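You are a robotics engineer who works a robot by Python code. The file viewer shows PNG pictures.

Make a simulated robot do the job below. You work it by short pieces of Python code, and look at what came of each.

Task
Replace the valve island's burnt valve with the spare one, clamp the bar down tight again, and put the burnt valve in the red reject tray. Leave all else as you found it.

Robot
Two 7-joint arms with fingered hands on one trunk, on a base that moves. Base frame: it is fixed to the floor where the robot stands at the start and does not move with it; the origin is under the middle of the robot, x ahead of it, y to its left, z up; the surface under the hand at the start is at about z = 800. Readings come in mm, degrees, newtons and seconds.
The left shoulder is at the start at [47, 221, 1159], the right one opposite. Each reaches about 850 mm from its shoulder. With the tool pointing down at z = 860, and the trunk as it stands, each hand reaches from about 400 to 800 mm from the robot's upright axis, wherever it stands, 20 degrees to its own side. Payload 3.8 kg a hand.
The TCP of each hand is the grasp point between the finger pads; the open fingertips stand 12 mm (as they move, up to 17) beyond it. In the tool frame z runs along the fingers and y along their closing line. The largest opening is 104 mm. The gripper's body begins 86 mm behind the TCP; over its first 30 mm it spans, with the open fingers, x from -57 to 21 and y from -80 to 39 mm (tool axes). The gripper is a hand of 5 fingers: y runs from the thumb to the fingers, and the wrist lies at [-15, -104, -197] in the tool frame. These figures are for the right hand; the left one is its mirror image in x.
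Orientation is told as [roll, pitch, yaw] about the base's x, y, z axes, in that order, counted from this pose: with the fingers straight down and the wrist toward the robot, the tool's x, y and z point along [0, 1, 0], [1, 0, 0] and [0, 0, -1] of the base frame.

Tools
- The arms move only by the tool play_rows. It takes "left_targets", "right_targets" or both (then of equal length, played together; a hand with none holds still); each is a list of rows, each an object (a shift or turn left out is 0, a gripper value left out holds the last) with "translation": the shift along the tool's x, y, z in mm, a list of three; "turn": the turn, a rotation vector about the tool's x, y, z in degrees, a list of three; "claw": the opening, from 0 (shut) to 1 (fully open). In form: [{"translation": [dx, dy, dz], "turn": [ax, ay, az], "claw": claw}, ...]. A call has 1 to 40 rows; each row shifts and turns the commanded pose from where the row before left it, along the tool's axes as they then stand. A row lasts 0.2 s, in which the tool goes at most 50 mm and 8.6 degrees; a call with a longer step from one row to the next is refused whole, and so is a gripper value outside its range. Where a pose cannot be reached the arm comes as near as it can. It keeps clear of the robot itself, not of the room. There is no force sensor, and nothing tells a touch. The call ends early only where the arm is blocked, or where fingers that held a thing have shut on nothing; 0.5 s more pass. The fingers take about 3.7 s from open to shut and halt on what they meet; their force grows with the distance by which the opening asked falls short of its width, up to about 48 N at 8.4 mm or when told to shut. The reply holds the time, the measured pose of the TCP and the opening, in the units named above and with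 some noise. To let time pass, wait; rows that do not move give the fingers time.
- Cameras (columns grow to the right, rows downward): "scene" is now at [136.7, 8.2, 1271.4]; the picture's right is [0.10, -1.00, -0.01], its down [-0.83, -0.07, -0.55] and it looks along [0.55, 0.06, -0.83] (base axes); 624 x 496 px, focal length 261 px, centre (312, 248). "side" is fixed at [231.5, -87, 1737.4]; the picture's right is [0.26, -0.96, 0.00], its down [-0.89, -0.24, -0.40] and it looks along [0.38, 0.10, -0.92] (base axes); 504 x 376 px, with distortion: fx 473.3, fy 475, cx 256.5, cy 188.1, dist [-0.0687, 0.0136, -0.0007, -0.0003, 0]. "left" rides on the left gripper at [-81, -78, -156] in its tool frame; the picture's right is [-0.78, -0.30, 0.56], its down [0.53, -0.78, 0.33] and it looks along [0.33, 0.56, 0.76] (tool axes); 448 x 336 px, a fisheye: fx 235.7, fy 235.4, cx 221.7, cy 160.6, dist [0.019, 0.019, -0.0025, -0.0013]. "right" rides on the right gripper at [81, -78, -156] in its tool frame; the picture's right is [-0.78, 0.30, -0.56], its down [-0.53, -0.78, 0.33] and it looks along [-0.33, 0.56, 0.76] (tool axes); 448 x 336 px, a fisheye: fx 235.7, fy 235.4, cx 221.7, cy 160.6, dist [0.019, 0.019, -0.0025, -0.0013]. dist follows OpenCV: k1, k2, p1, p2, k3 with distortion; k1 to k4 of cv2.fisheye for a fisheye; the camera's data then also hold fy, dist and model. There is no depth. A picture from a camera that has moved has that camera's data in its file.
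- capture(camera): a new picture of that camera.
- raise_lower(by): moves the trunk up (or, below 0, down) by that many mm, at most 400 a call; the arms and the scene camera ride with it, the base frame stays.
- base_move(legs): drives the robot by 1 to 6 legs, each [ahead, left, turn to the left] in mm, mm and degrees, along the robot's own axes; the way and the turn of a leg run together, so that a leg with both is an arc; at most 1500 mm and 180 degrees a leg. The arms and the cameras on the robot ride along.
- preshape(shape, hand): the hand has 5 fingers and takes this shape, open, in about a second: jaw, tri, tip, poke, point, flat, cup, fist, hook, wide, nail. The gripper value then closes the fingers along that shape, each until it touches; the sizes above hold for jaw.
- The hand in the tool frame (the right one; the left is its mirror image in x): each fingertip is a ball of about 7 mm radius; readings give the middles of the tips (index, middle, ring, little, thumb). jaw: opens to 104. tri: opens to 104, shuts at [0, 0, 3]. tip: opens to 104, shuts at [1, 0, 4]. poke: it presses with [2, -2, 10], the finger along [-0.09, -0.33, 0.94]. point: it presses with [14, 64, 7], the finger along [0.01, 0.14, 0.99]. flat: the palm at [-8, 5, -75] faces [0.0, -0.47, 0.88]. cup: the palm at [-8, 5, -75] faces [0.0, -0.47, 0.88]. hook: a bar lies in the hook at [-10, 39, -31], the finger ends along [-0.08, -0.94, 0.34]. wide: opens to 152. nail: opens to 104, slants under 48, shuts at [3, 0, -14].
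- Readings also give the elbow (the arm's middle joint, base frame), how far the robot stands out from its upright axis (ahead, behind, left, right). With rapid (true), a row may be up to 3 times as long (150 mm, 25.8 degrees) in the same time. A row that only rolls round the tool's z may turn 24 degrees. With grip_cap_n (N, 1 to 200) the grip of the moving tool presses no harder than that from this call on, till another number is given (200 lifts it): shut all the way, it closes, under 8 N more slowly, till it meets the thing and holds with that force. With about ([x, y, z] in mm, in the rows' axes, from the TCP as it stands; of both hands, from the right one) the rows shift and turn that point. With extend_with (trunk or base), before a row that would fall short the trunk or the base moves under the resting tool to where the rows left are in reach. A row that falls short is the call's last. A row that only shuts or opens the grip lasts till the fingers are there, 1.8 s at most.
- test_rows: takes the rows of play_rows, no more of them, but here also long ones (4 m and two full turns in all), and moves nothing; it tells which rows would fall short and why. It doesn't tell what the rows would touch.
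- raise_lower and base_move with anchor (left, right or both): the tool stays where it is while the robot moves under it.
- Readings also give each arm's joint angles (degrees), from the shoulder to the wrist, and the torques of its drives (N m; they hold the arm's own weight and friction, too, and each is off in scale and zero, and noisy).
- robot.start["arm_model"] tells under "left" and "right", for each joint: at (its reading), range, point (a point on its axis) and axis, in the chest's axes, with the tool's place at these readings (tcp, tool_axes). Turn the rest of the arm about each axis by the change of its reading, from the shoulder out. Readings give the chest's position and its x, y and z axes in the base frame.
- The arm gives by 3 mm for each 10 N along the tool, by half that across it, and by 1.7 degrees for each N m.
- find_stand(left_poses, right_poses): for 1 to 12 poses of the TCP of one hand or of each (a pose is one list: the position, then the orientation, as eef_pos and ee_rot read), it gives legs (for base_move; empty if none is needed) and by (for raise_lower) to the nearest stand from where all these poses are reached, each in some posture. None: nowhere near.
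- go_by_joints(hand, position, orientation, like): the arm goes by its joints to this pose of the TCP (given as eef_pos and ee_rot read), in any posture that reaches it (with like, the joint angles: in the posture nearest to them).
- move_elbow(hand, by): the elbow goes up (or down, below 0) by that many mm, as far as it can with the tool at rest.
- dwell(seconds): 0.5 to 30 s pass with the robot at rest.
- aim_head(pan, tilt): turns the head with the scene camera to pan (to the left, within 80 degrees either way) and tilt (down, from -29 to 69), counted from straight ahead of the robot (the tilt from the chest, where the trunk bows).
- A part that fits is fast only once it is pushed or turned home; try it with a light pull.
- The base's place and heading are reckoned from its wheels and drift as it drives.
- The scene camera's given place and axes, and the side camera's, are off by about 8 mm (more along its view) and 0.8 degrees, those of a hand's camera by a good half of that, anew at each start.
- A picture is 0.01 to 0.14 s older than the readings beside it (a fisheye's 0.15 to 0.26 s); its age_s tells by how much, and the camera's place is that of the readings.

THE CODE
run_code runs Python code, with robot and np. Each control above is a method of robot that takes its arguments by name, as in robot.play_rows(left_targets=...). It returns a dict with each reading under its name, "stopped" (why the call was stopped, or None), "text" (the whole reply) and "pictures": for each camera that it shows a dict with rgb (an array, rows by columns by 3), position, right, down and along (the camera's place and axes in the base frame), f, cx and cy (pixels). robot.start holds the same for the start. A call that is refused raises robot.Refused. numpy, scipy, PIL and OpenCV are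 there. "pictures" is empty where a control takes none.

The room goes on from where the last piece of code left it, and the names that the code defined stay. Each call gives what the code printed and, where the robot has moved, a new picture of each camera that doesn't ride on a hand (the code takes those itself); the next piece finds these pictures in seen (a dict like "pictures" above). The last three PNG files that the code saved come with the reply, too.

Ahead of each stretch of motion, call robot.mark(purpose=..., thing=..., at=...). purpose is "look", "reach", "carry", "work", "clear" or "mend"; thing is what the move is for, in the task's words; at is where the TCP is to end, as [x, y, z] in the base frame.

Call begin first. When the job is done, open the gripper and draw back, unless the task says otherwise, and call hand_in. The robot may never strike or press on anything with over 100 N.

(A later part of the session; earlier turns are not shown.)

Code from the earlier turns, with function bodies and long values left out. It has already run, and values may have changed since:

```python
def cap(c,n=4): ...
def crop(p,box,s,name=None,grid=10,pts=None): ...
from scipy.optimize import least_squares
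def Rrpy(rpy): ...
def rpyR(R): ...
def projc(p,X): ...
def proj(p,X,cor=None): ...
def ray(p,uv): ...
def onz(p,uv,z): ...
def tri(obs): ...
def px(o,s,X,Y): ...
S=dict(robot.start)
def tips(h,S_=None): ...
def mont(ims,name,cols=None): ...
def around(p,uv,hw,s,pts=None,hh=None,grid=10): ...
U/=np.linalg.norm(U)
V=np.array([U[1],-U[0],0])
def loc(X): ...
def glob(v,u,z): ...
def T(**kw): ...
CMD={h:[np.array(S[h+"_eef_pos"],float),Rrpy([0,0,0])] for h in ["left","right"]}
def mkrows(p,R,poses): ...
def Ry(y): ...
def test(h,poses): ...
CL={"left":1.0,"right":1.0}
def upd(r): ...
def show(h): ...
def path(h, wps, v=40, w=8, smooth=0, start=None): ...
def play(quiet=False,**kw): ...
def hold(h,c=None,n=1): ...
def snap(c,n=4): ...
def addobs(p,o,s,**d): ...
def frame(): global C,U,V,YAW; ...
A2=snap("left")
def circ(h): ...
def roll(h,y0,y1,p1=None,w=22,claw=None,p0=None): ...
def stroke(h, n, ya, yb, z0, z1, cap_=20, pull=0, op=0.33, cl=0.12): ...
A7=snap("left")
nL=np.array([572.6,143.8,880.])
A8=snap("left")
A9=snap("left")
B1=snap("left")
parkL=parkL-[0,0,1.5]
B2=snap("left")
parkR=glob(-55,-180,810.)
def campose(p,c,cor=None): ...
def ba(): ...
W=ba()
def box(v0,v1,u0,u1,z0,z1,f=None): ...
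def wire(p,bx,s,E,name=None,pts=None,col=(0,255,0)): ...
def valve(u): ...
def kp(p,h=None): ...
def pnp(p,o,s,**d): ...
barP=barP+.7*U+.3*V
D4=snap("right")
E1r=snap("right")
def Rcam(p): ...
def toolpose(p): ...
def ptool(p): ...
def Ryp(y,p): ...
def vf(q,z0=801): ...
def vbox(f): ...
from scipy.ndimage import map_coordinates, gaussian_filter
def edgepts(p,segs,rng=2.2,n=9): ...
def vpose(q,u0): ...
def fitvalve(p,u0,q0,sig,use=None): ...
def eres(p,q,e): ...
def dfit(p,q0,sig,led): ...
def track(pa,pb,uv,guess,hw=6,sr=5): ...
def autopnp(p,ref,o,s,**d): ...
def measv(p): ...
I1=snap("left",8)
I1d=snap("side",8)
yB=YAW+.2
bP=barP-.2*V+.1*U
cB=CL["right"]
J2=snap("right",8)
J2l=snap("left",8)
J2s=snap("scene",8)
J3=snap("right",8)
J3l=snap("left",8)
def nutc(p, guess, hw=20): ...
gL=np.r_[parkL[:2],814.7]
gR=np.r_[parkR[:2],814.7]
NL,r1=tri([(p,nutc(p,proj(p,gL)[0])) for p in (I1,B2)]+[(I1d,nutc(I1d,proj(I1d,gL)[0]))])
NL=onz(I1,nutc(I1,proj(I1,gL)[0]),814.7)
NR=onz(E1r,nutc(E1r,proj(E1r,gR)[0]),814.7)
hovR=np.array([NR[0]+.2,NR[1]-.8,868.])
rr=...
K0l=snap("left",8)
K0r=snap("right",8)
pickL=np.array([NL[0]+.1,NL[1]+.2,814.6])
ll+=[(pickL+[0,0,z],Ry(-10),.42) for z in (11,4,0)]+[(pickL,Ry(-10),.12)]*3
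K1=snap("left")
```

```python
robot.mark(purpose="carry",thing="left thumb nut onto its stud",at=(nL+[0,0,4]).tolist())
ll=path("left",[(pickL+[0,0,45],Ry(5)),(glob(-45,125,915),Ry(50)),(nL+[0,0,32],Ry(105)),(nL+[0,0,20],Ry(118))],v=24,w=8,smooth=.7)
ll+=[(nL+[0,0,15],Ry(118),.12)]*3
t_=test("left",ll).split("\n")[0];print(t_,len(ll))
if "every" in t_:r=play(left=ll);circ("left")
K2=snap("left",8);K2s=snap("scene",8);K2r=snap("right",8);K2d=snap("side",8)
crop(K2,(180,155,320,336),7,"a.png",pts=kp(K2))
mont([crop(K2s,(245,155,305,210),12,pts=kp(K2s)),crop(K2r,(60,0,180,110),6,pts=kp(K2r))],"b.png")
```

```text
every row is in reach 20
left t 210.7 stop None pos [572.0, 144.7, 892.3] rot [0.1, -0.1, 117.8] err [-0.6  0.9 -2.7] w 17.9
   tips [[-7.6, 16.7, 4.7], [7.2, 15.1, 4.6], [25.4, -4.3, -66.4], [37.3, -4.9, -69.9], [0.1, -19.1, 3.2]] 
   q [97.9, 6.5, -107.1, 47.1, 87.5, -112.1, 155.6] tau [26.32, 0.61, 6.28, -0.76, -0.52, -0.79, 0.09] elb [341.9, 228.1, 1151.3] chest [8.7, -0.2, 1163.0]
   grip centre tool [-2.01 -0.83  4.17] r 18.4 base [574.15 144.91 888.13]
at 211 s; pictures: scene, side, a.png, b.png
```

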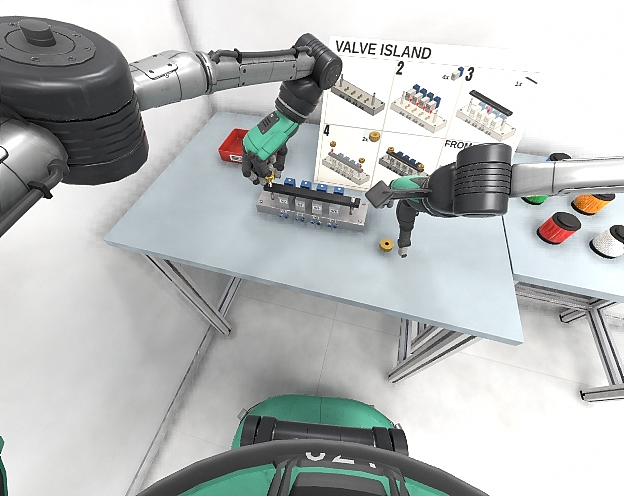

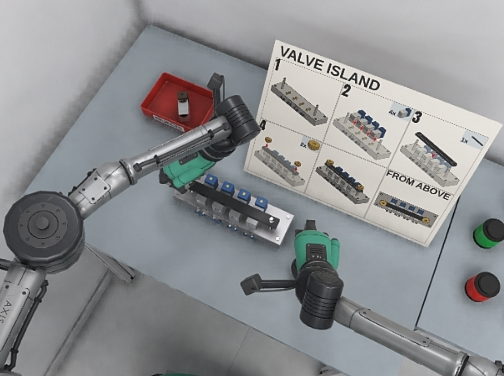

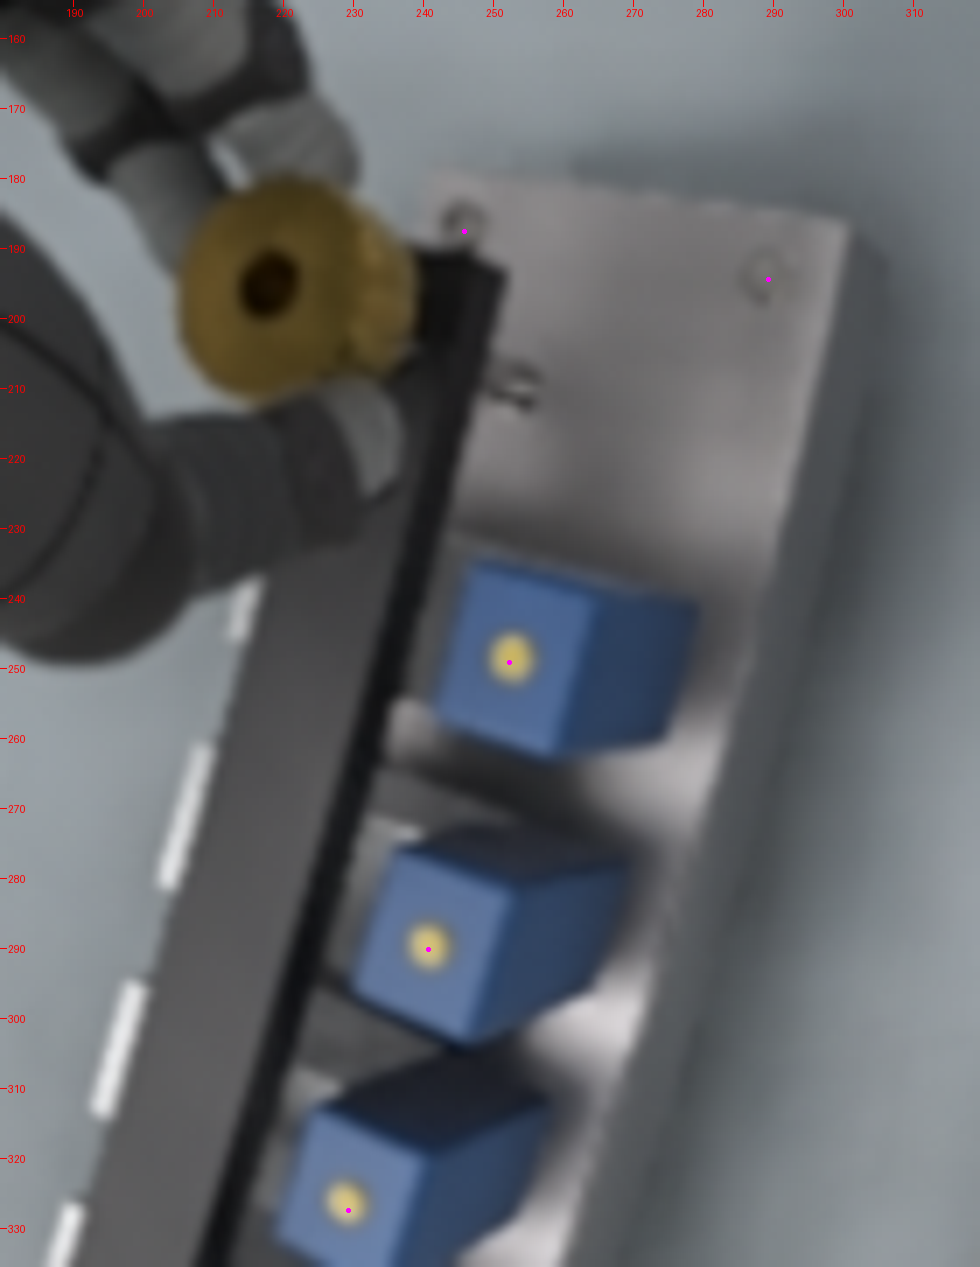

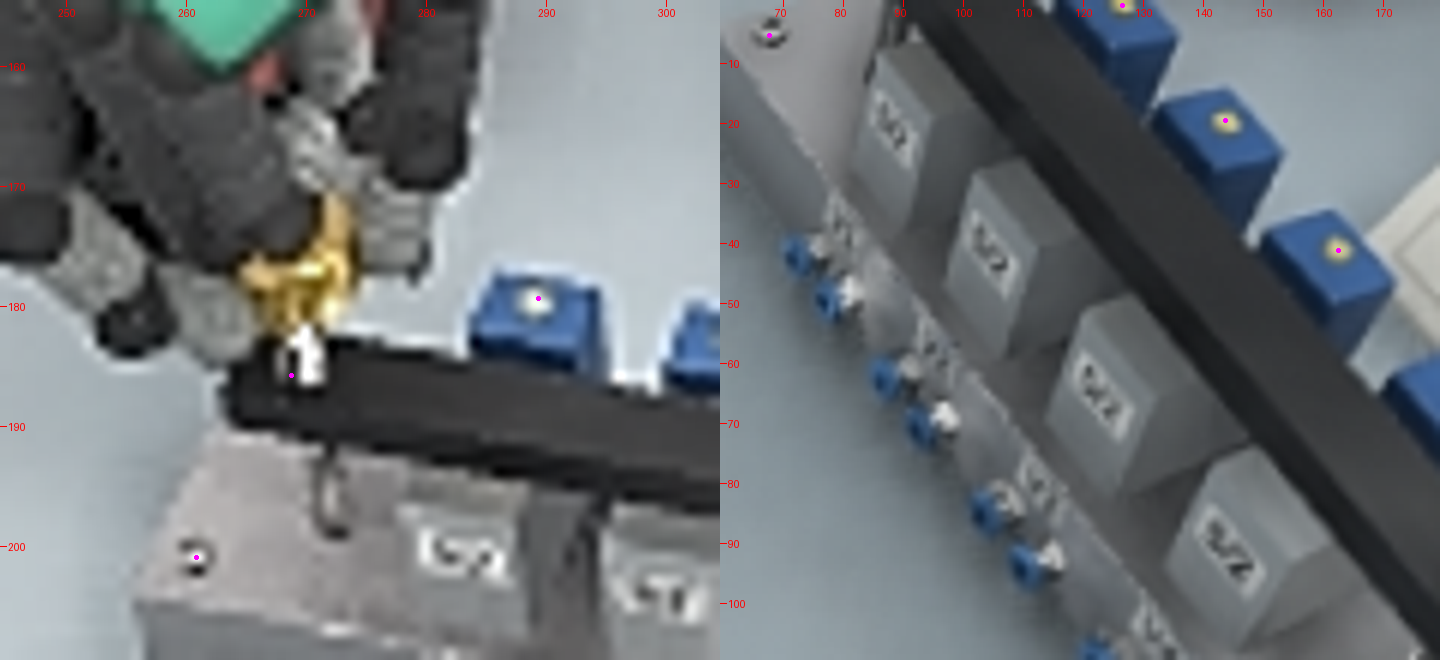

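```python
pnp(K2,(180,155),7,l1=(512,658),l2=(428,946),l3=(346,1203),sFL=(464,226),sBL=(766,277));ptool(K2)
t,R=toolpose(K2)
uv=nutc(K2,(218,195));print(uv,nutc(K1,(217,196)))
for dz in (1.5,2.5,3.5):print(dz,loc(onz(K2,uv,t[2]+dz)),onz(K2,uv,t[2]+dz)-W["nL"])
# same measure on earlier pictures, where the nut sat on the stud
REFK=dict(l1=(512,658),l2=(428,946),sFL=(464,226))
for p,z in ((A7,882.8),(A8,883.5),(A9,884.2)):
    autopnp(p,K2,(180,155),7,**REFK);u_=nutc(p,(215.5,196.5));print(u_,onz(p,u_,z)-W["nL"],loc(toolpose(p)[0]))
print(onz(K1,nutc(K1,(217,196)),814.7),toolpose(K1)[0])
```

```text
pnp [-0.09  0.22 -0.44 -0.08  0.02 -0.04] res 0.4442013357870849
tool by camera [  0.6   91.62 892.52] [  0.04  -0.14 117.99] minus cmd [ 1.09 -0.32 -2.48]
[217.94 195.3 ] [216.58 195.74]
1.5 [  0.69  93.1  894.02] [ 0.95  1.01 13.22]
2.5 [  1.44  93.   895.02] [ 1.67  0.77 14.22]
3.5 [  2.2   92.91 896.02] [ 2.39  0.54 15.22]
{'l1': array([448., 662.]), 'l2': array([352., 956.]), 'sFL': array([425., 210.])}
pnp [ 0.38  0.41 -0.38 -0.01  0.06  0.  ] res 0.2411190009445363
[215.08 196.66] [-0.56  0.25  2.  ] [  1.59  92.29 881.11]
{'l1': array([456., 661.]), 'l2': array([360., 956.]), 'sFL': array([430., 210.])}
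pnp [ 0.99 -0.31  0.53  0.03  0.11 -0.02] res 0.2899918792087419
[216.4  195.84] [0.09 0.62 2.7 ] [  0.98  91.85 881.65]
{'l1': array([461., 665.]), 'l2': array([366., 958.]), 'sFL': array([432., 216.])}
pnp [ 0.24  0.05 -0.42  0.03  0.16  0.1 ] res 0.6369784359406765
[215.79 196.67] [-0.91  0.42  3.4 ] [  0.71  92.23 882.8 ]
[502.86 217.1  814.7 ] [502.08 217.47 812.12]
at 211 s; pictures: none, as the robot has not moved
```

```python
nL2=nL+[-1.8,-.5,0]
r=play(left=[(nL2+[0,0,z],Ry(118),.12) for z in (14.5,13.5,12.3,11,9.7,8.4,7,7,7)]);circ("left")
K3=snap("left",8);K3s=snap("scene",8)
autopnp(K3,K2,(180,155),7,**REFK);ptool(K3)
def nutz(p,n,guess):
    uv=nutc(p,guess);uv=nutc(p,uv);s=least_squares(lambda z:proj(p,np.r_[W[n][:2],z])[0]-uv,[885.]);print("nut px",uv,"top z if on axis",s.x,"res",s.fun,"tight was",W[n][2]);return s.x[0]
nutz(K3,"nL",(217,195))
mont([crop(K3,(180,155,300,275),6),crop(K3s,(245,155,305,210),12)],"a.png")
```

```text
left t 212.6 stop None pos [570.3, 143.2, 885.4] rot [0.1, -0.1, 117.7] err [-0.5 -0.1 -1.6] w 18.1
   tips [[-7.6, 16.7, 4.7], [7.2, 15.1, 4.6], [25.4, -4.3, -66.4], [37.3, -4.9, -69.9], [0.1, -17.8, 2.8]] 
   q [97.1, 6.6, -107.0, 47.4, 87.1, -111.6, 156.1] tau [25.72, -0.88, 6.25, -1.14, -0.48, -0.86, 0.07] elb [340.4, 227.5, 1148.8] chest [8.6, -0.2, 1162.9]
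   grip centre tool [-1.93 -0.14  4.03] r 17.77 base [572.07 143.97 881.36]
{'l1': array([496., 659.]), 'l2': array([411., 955.]), 'sFL': array([453., 214.])}
pnp [ 0.58  0.91 -0.44 -0.1   0.01 -0.05] res 0.15116126669846608
tool by camera [ -1.61  91.32 884.57] [  0.06  -0.01 118.02] minus cmd [ 0.67  0.3  -2.43]
nut px [217.66 195.09] top z if on axis [888.57] res [-0.33  0.88] tight was 880.7967028869277
at 213 s; pictures: scene, side, a.png
```

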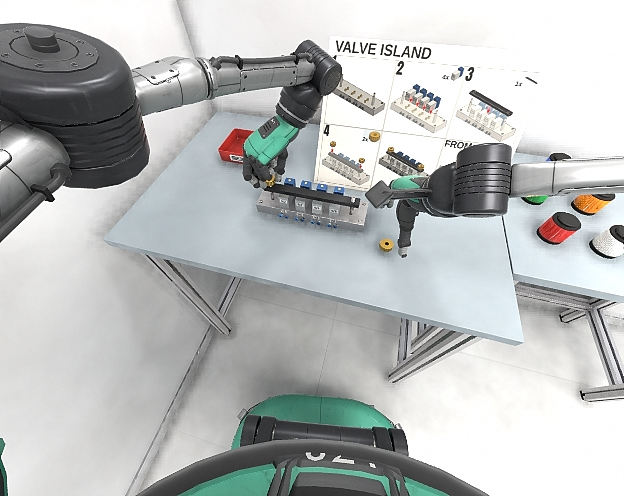

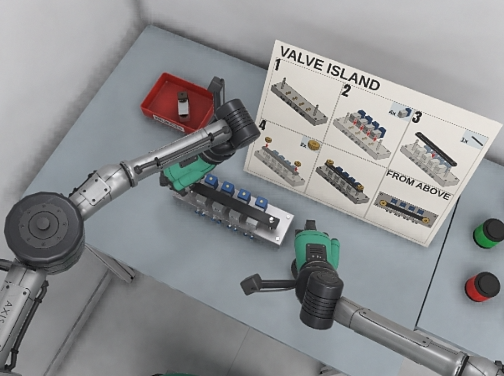

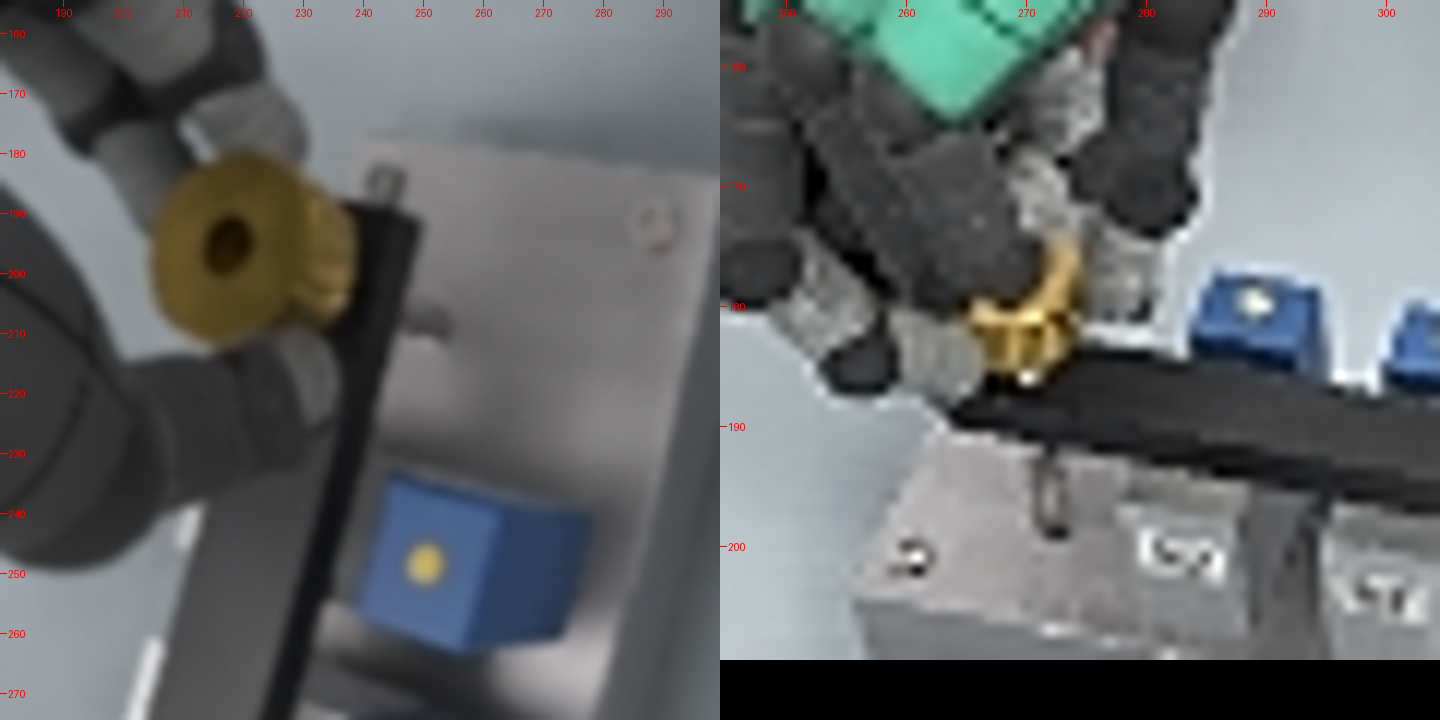

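```python
robot.mark(purpose="work",thing="screw down the left thumb nut",at=nL.tolist())
def off(rows,c):return [(p-R@np.array(c),R,cl) for p,R,cl in rows]
r=play(left=[(nL2+[0,0,z],Ry(118),.12) for z in (5.3,3.6,2,2)]);circ("left")
K4=snap("left",8);autopnp(K4,K2,(180,155),7,**REFK);z4=nutz(K4,"nL",(217,195))
if z4<886.6:
    rows=off(roll("left",118,-120,p0=nL+[-.3,0,2],p1=nL+[0,0,1],w=18),[-1.4,0,0]);rows+=[rows[-1]]*2
    r=play(left=rows);circ("left")
    K5=snap("left",8);K5r=snap("right",8)
    REFA=dict(l2=(33,208),sFL=(625,433),sBL=(410,652))
    autopnp(K5,A2,(170,140),6,**REFA);nutz(K5,"nL",(217,196));nutz(A2,"nL",(217,196))
    mont([crop(p,(160,140,290,260),6) for p in (A2,K5)],"a.png")
```

```text
left t 213.5 stop None pos [571.0, 143.1, 882.8] rot [-0.1, -0.1, 117.8] err [ 0.2 -0.2  0.8] w 18.1
   tips [[-8.3, 16.1, 4.1], [7.2, 15.1, 4.6], [25.4, -4.3, -66.4], [37.3, -4.9, -69.9], [1.0, -18.9, 3.6]] 
   q [96.7, 6.2, -107.1, 46.8, 86.8, -111.4, 155.9] tau [21.37, -0.71, 5.17, -0.87, -0.09, -0.18, -0.01] elb [342.1, 223.1, 1145.9] chest [7.5, -0.7, 1163.6]
   grip centre tool [-1.61 -0.86  4.1 ] r 18.23 base [572.83 143.1  878.7 ]
{'l1': array([485., 657.]), 'l2': array([398., 956.]), 'sFL': array([445., 207.])}
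pnp [ 1.3   0.85 -0.09 -0.12  0.01 -0.11] res 0.29628309123901886
nut px [217.15 195.78] top z if on axis [885.96] res [ 0.17 -0.43] tight was 880.7967028869277
left t 217.3 stop None pos [573.6, 143.4, 881.7] rot [0.1, 0.0, -120.1] err [-0.21  0.3   0.7 ] w 18.6
   tips [[-8.3, 16.1, 4.1], [10.1, 13.7, 3.1], [25.4, -4.3, -66.4], [37.3, -4.9, -69.9], [-0.3, -19.0, 2.3]] 
   q [91.6, 23.6, -94.6, 43.7, 127.7, -88.9, -103.1] tau [22.12, -0.49, 5.42, 0.1, -0.04, 0.29, -0.04] elb [325.1, 311.5, 1127.8] chest [7.0, 0.6, 1162.2]
   grip centre tool [-1.14 -0.73  3.17] r 18.29 base [572.99 144.6  878.53]
{'l2': array([ 44., 212.]), 'sFL': array([635., 434.]), 'sBL': array([422., 651.])}
pnp [ 0.29  0.36 -0.73 -0.06  0.   -0.07] res 0.2193112715629866
nut px [217.18 195.55] top z if on axis [885.2] res [-0.09  0.25] tight was 880.7967028869277
nut px [216.31 196.1 ] top z if on axis [882.84] res [ 0.03 -0.08] tight was 880.7967028869277
at 217 s; pictures: scene, side, a.png
```

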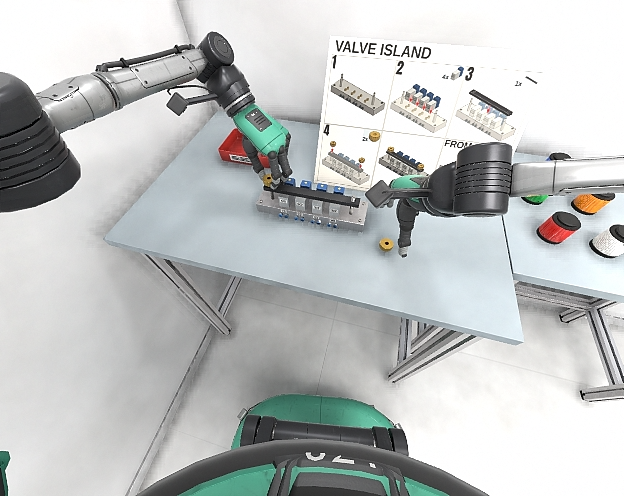

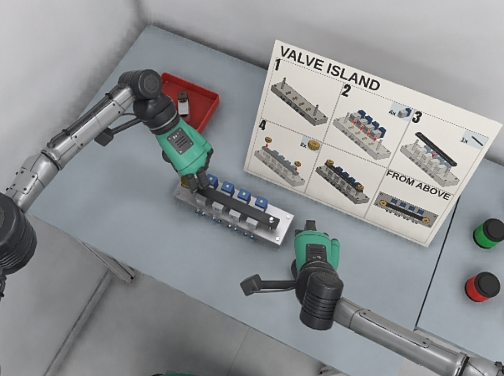

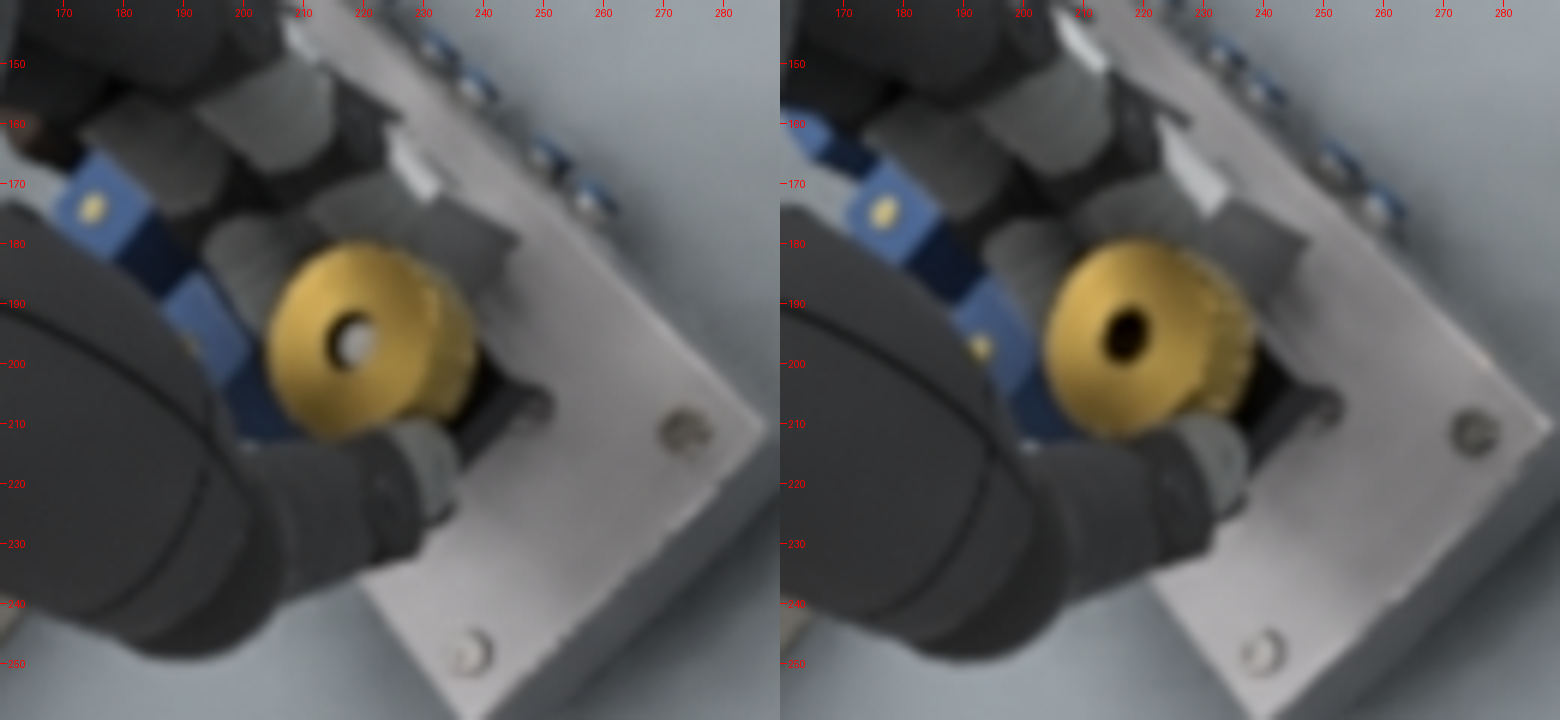

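```python
def rimz(p,n):
    # height of the nut's top from the far arc of its rim
    a=p["rgb"].astype(float);g=gaussian_filter((a[:,:,0]-a[:,:,2]),.4)
    t,_=campose(p,p["c"]);d=W[n][:2]-t[:2];a0=np.arctan2(d[1],d[0]);an=a0+np.radians(np.linspace(-35,35,15))
    zs=np.arange(874,900,.05);out=[]
    for x in an:
        uv=proj(p,np.c_[np.full(len(zs),W[n][0]+13.9*np.cos(x)),np.full(len(zs),W[n][1]+13.9*np.sin(x)),zs])
        v=map_coordinates(g,uv[:,::-1].T,order=3);dv=v[:-30]-v[30:];out.append(zs[dv.argmax()+15])
    return np.median(out).round(2)
print(rimz(A2,"nL"),rimz(K5,"nL"),rimz(K4,"nL"),[rimz(p,"nL") for p in (A7,A8,A9)])
KK=[]
for i in range(2):
    r=stroke("left",nL,118,-120,4.2-.83*i,3.1-.83*i,cap_=18)
    if r["stopped"] or "short" in r["text"]:break
    p=snap("left",8);autopnp(p,A2,(170,140),6,**REFA);print("top",rimz(p,"nL"));KK.append(p)
mont([crop(p,(160,140,290,260),6) for p in KK],"a.png")
```

```text
881.35 885.15 885.25 [np.float64(882.8), np.float64(883.5), np.float64(884.75)]
left t 225.4 stop None pos [572.5, 144.1, 880.3] rot [0.3, -0.2, -120.3] err [-0.1  0.3 -2.8] w 21.5
   tips [[-9.5, 18.3, 4.7], [8.4, 16.9, 2.5], [24.6, -4.4, -65.0], [36.8, -5.0, -71.1], [-1.2, -17.1, 2.9]] 
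   q [89.1, 24.2, -88.9, 44.4, 122.9, -90.1, -102.3] tau [27.18, -1.95, 8.31, 0.92, 1.14, -0.02, 0.01] elb [324.2, 313.9, 1118.8] chest [7.0, 0.2, 1164.7]
   grip centre tool [-1.81  1.43  3.37] r 18.54 base [570.22 143.76 876.93]
{'l2': array([ 34., 207.]), 'sFL': array([619., 428.]), 'sBL': array([406., 646.])}
pnp [ 0.26  0.59 -0.84 -0.09 -0.03 -0.13] res 0.34442964851081115
top 884.05
left t 233.2 stop None pos [572.7, 145.2, 879.7] rot [0.4, -0.3, -120.1] err [ 0.1   1.4  -2.57] w 20.6
   tips [[-10.1, 17.0, 4.1], [9.1, 16.4, 4.3], [24.7, -5.0, -64.6], [37.2, -4.8, -70.2], [-0.4, -18.6, 3.3]] 
   q [87.9, 24.8, -85.9, 45.4, 120.5, -90.5, -101.4] tau [25.42, -1.57, 8.09, 1.23, 1.06, 0.2, -0.03] elb [320.0, 317.5, 1114.4] chest [8.5, -0.4, 1162.6]
   grip centre tool [-1.01  0.36  3.9 ] r 18.96 base [571.66 145.37 875.79]
{'sFL': array([610., 447.]), 'sBL': array([379., 640.])}
pnp [ 0.98 -0.74 -0.77 -0.1   0.04 -0.42] res 2.0731732599111012
top 881.15
at 233 s; pictures: scene, side, a.png
```

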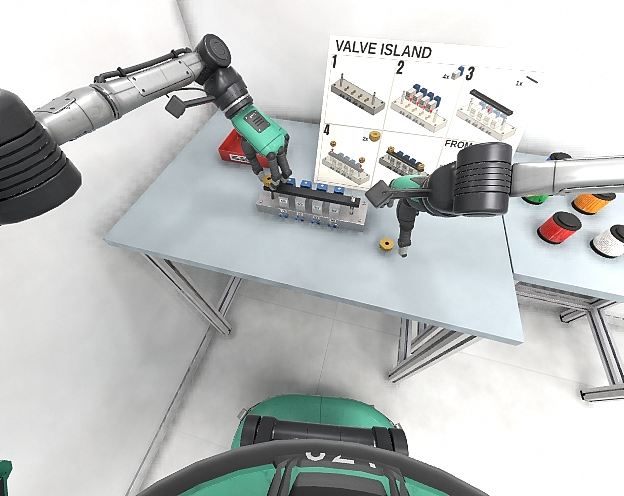

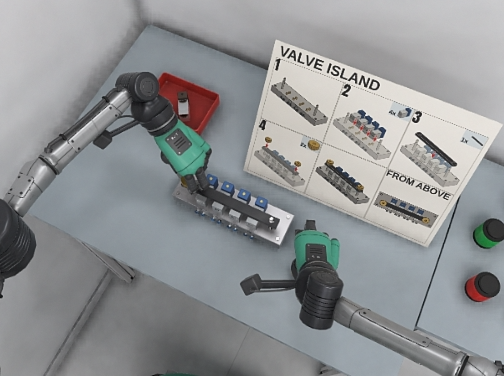

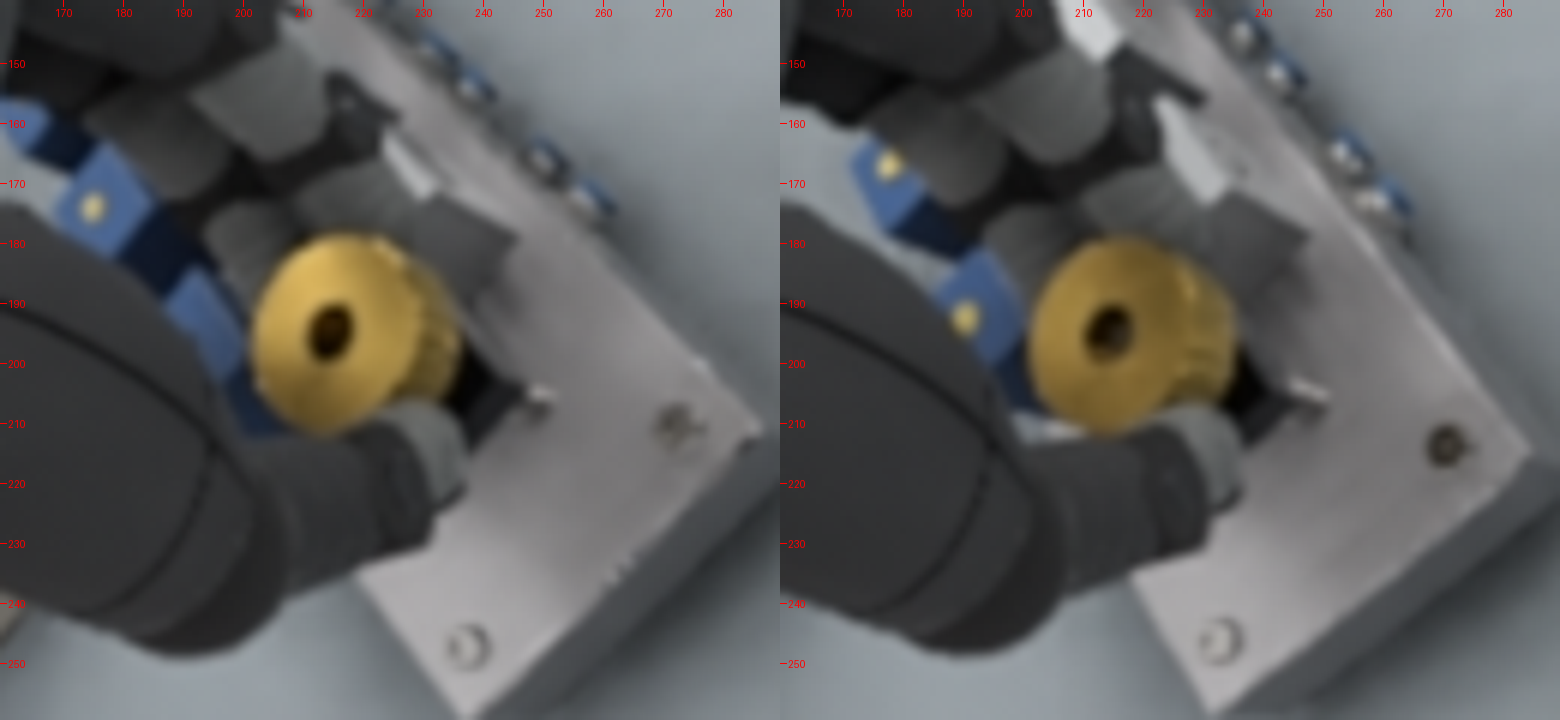

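```python
def stroke(h,n,ya,yb,z0,z1,cap_=20,op=.33,cl=.12,rest=0,y0=None,w=22):
    a=n+[0,0,z0];b=n+[0,0,z1]
    rows=hold(h,op)+roll(h,yb if y0 is None else y0,ya,p1=a,claw=op)+[(a,Ry(ya),cl)]*2+roll(h,ya,yb,p0=a,p1=b,claw=cl,w=w)
    rows+=[rows[-1]]*rest
    r=play(**{h:rows},grip_cap_n=cap_);circ(h);return r
for i in (2,3):
    r=stroke("left",nL,118,-120,4.4-.83*i,3.5-.83*i,cap_=18,rest=2 if i==3 else 0)
    if r["stopped"] or "short" in r["text"]:break
K6=snap("left",8);K6r=snap("right",8);autopnp(K6,A2,(170,140),6,**REFA);print("top",rimz(K6,"nL"))
mont([crop(p,(160,140,290,260),6) for p in (A2,K6)],"a.png")
mont([crop(p,(90,0,230,160),5) for p in (K0r,K6r)],"b.png")
```

```text
left t 241.1 stop None pos [572.0, 145.0, 878.8] rot [0.5, -0.4, -120.1] err [-0.6   1.2  -3.04] w 21.2
   tips [[-8.0, 17.8, 4.2], [9.0, 16.9, 3.4], [25.0, -3.3, -64.8], [37.1, -5.5, -71.2], [-0.9, -18.4, 2.6]] 
   q [87.5, 24.5, -85.1, 45.1, 119.9, -90.7, -101.5] tau [26.17, -2.9, 8.01, 1.71, 1.56, -0.27, 0.11] elb [321.1, 317.6, 1113.7] chest [7.4, 0.7, 1163.4]
   grip centre tool [-0.39  0.5   3.4 ] r 18.9 base [571.43 144.73 875.4 ]
left t 249.3 stop None pos [572.3, 145.2, 877.7] rot [0.3, -0.2, -119.7] err [-0.3   1.4  -3.31] w 21.5
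   tips [[-9.2, 17.8, 4.0], [9.0, 16.9, 3.4], [25.3, -3.6, -66.3], [36.5, -5.4, -70.7], [-2.1, -17.5, 3.5]] 
   q [87.5, 24.3, -85.3, 44.7, 119.8, -90.6, -101.2] tau [25.86, -2.3, 7.81, 1.43, 1.16, 0.12, 0.03] elb [321.2, 315.1, 1112.5] chest [7.0, 0.5, 1163.3]
   grip centre tool [-0.9   1.1   3.63] r 18.64 base [570.98 144.67 874.07]
{'l2': array([ 26., 202.]), 'sFL': array([615., 427.]), 'sBL': array([400., 646.])}
pnp [ 0.25  0.47 -0.86 -0.06 -0.01 -0.04] res 0.2205800581195945
top 882.0
at 249 s; pictures: scene, side, a.png, b.png
```

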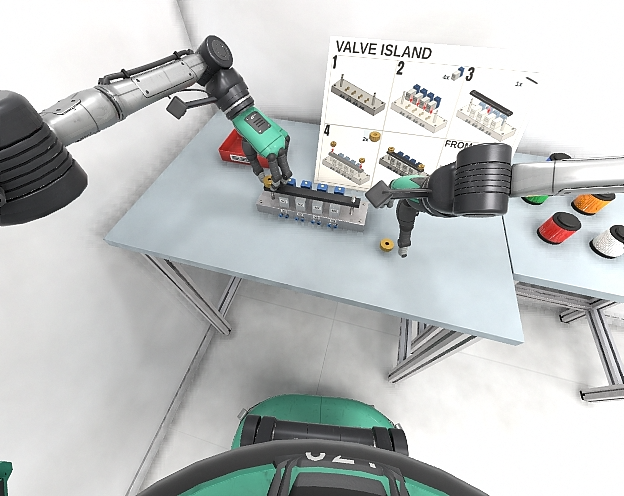

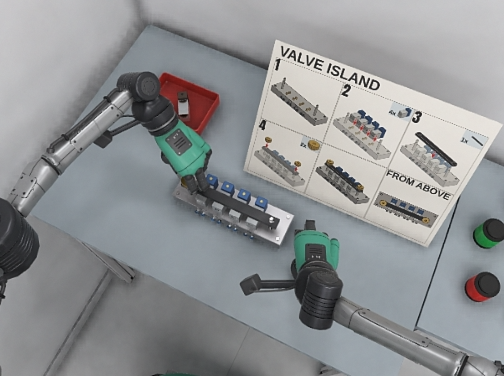

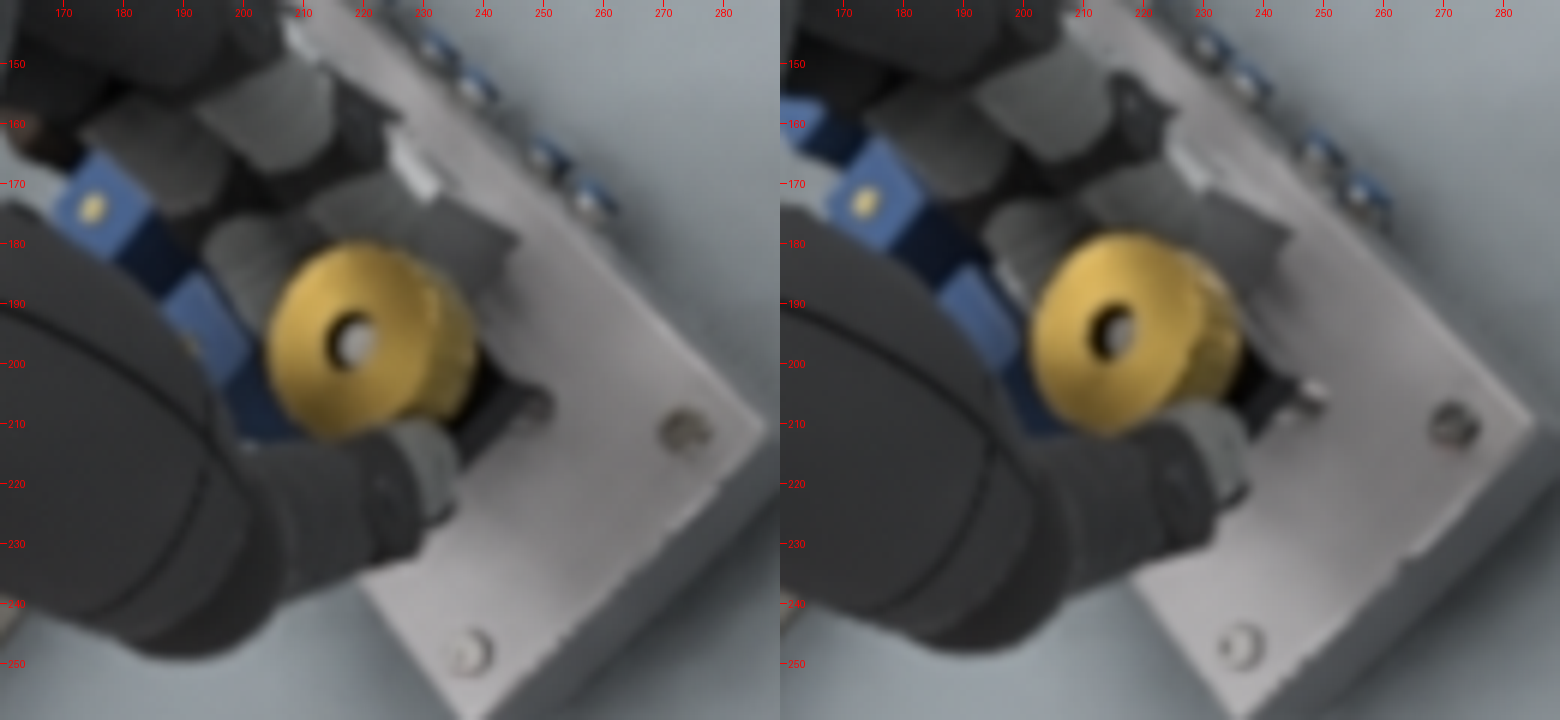

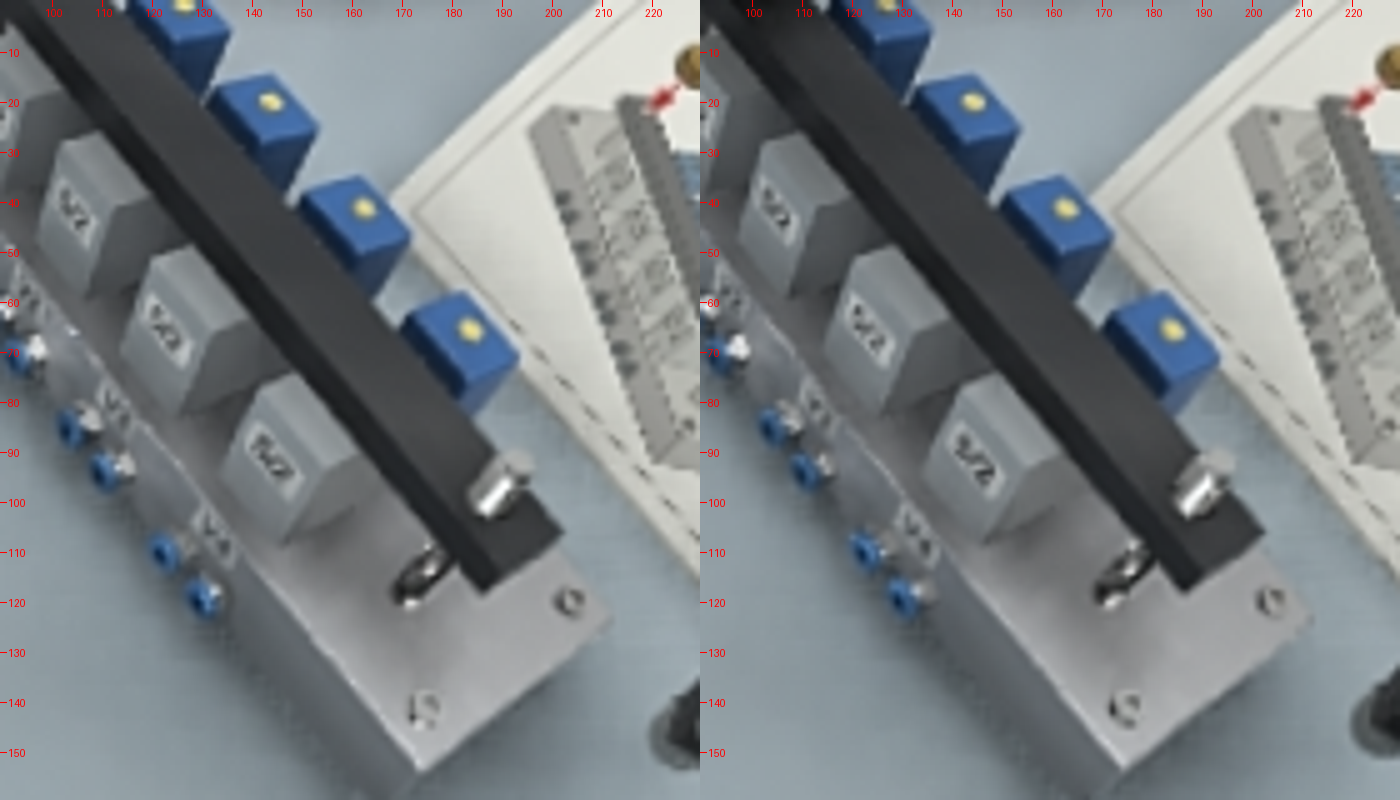

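```python
r=stroke("left",nL,118,-120,1.3,.5,cap_=32,cl=.08,rest=2,w=18)
K7=snap("left",8);K7r=snap("right",8);autopnp(K7,A2,(170,140),6,**REFA);print("top",rimz(K7,"nL"))
mont([crop(p,(160,140,290,260),6) for p in (A2,K7)],"a.png")
mont([crop(p,(90,0,230,160),5) for p in (K0r,K7r)],"b.png")
```

```text
left t 258.3 stop None pos [571.8, 135.2, 879.2] rot [0.7, -0.4, -120.5] err [-0.8 -8.6 -1.3] w 4.3
   tips [[-9.7, 12.7, 4.0], [10.4, 4.6, 1.6], [25.3, -3.6, -66.3], [36.5, -5.4, -70.7], [-0.8, 12.3, -6.6]] 
   q [89.7, 24.0, -90.9, 45.2, 125.0, -88.8, -102.4] tau [24.47, 11.01, 3.1, -3.54, -2.91, -1.05, 0.11] elb [324.9, 313.1, 1119.5] chest [7.2, -3.3, 1162.8]
   grip centre tool [-6.15 -7.47 -0.33] r 20.48 base [570.29 144.76 879.41]
{'sFL': array([659., 471.]), 'sBL': array([444., 695.])}
pnp [-0.33  0.15 -0.42 -0.02 -0.02  0.03] res 0.23019374929134528
top 875.75
at 258 s; pictures: scene, side, a.png, b.png
```

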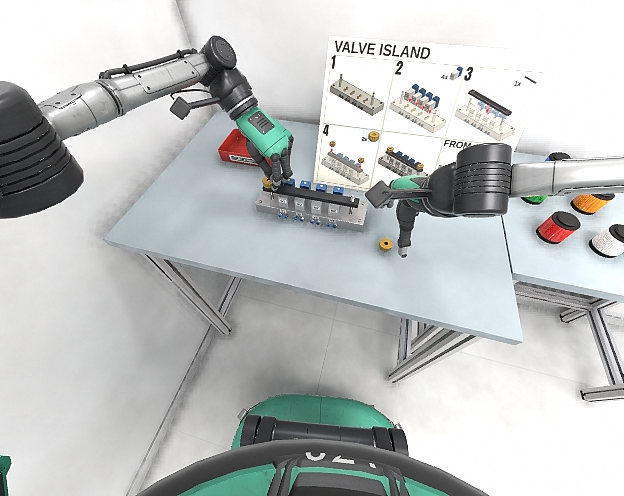

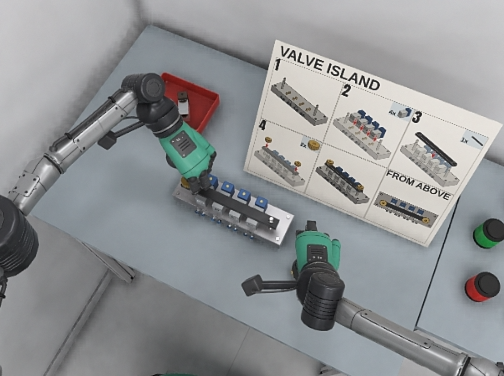

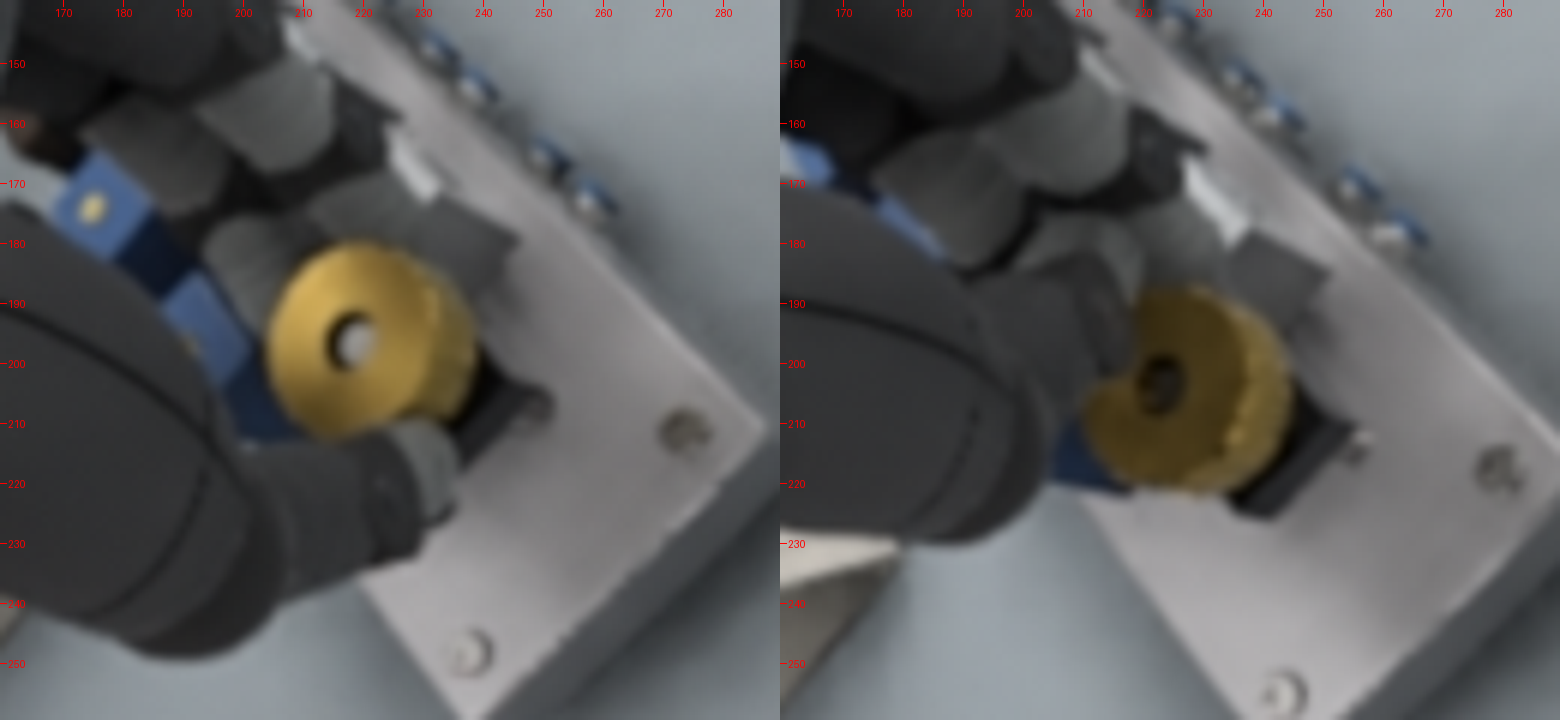

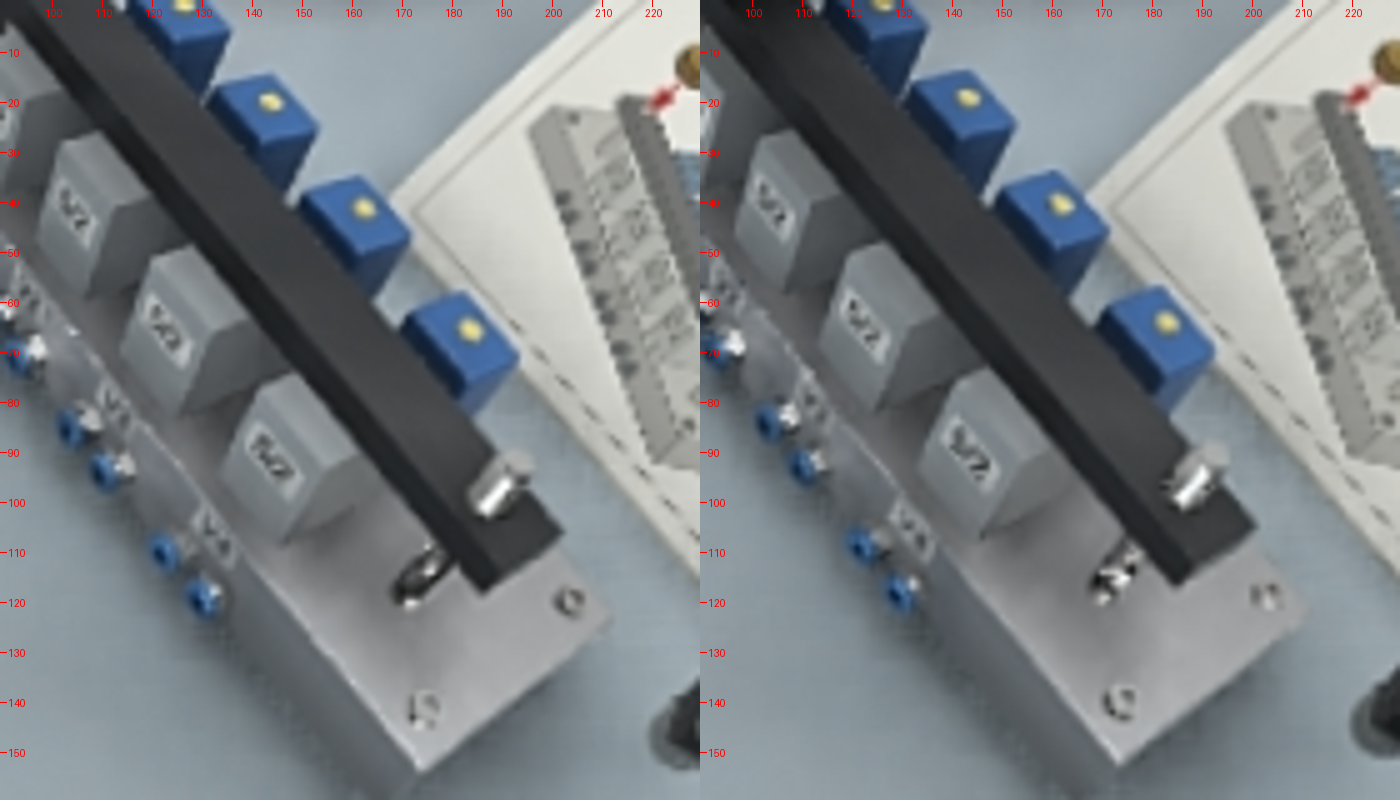

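```python
robot.mark(purpose="mend",thing="regrip the left thumb nut",at=(nL+[0,0,-1]).tolist())
p_=CMD["left"][0]
ll=[(p_+[0,0,3],Ry(-120),.2),(p_+[0,0,7],Ry(-120),.36),(p_+[0,0,7],Ry(-120),.40)]
r=play(left=ll)
ll=roll("left",-120,22,p1=nL+[0,0,-1.5],claw=.36)+[(nL+[0,0,-1.5],Ry(22),.36)]
if S["left_grip_width"]>34:
    r=play(left=ll,quiet=True)
    r=play(left=hold("left",.08,3),grip_cap_n=45);circ("left")
L1=snap("left",8);L1s=snap("scene",8)
crop(L1,(170,120,370,270),7,"a.png",pts=kp(L1))
```

```text
left t 260.4 stop None pos [573.7, 143.3, 882.9] rot [0.2, 0.1, -120.1] err [ 1.1 -0.5 -4.6] w 41.7
   tips [[-9.0, 28.5, 3.8], [8.2, 28.2, 4.0], [24.7, -7.1, -54.3], [36.8, -8.0, -61.7], [-0.3, -29.0, 2.6]] 
   q [90.3, 24.4, -90.8, 45.0, 124.4, -89.6, -101.9] tau [26.11, 0.6, 7.82, 0.66, 0.85, -0.28, 0.09] elb [321.8, 314.4, 1123.3] chest [6.5, -0.7, 1162.9]
left t 264.4 stop None pos [573.4, 142.0, 875.3] rot [-0.2, -0.5, 21.8] err [ 0.8 -1.8 -3.2] w 12.8
   tips [[-13.0, 8.4, 3.7], [7.7, 17.5, 4.0], [25.2, -6.7, -63.5], [35.5, -6.8, -69.0], [-0.3, -18.6, 3.0]] 
   q [97.5, 38.9, -104.4, 100.3, 48.9, -74.8, 93.5] tau [20.54, 4.04, 8.57, -1.19, -0.81, -1.68, 0.0] elb [292.3, 381.6, 1155.6] chest [7.3, 0.2, 1164.5]
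   grip centre tool [ 3.24 -0.45  3.57] r 18.49 base [571.81 144.84 871.72]
at 264 s; pictures: scene, side, a.png
```

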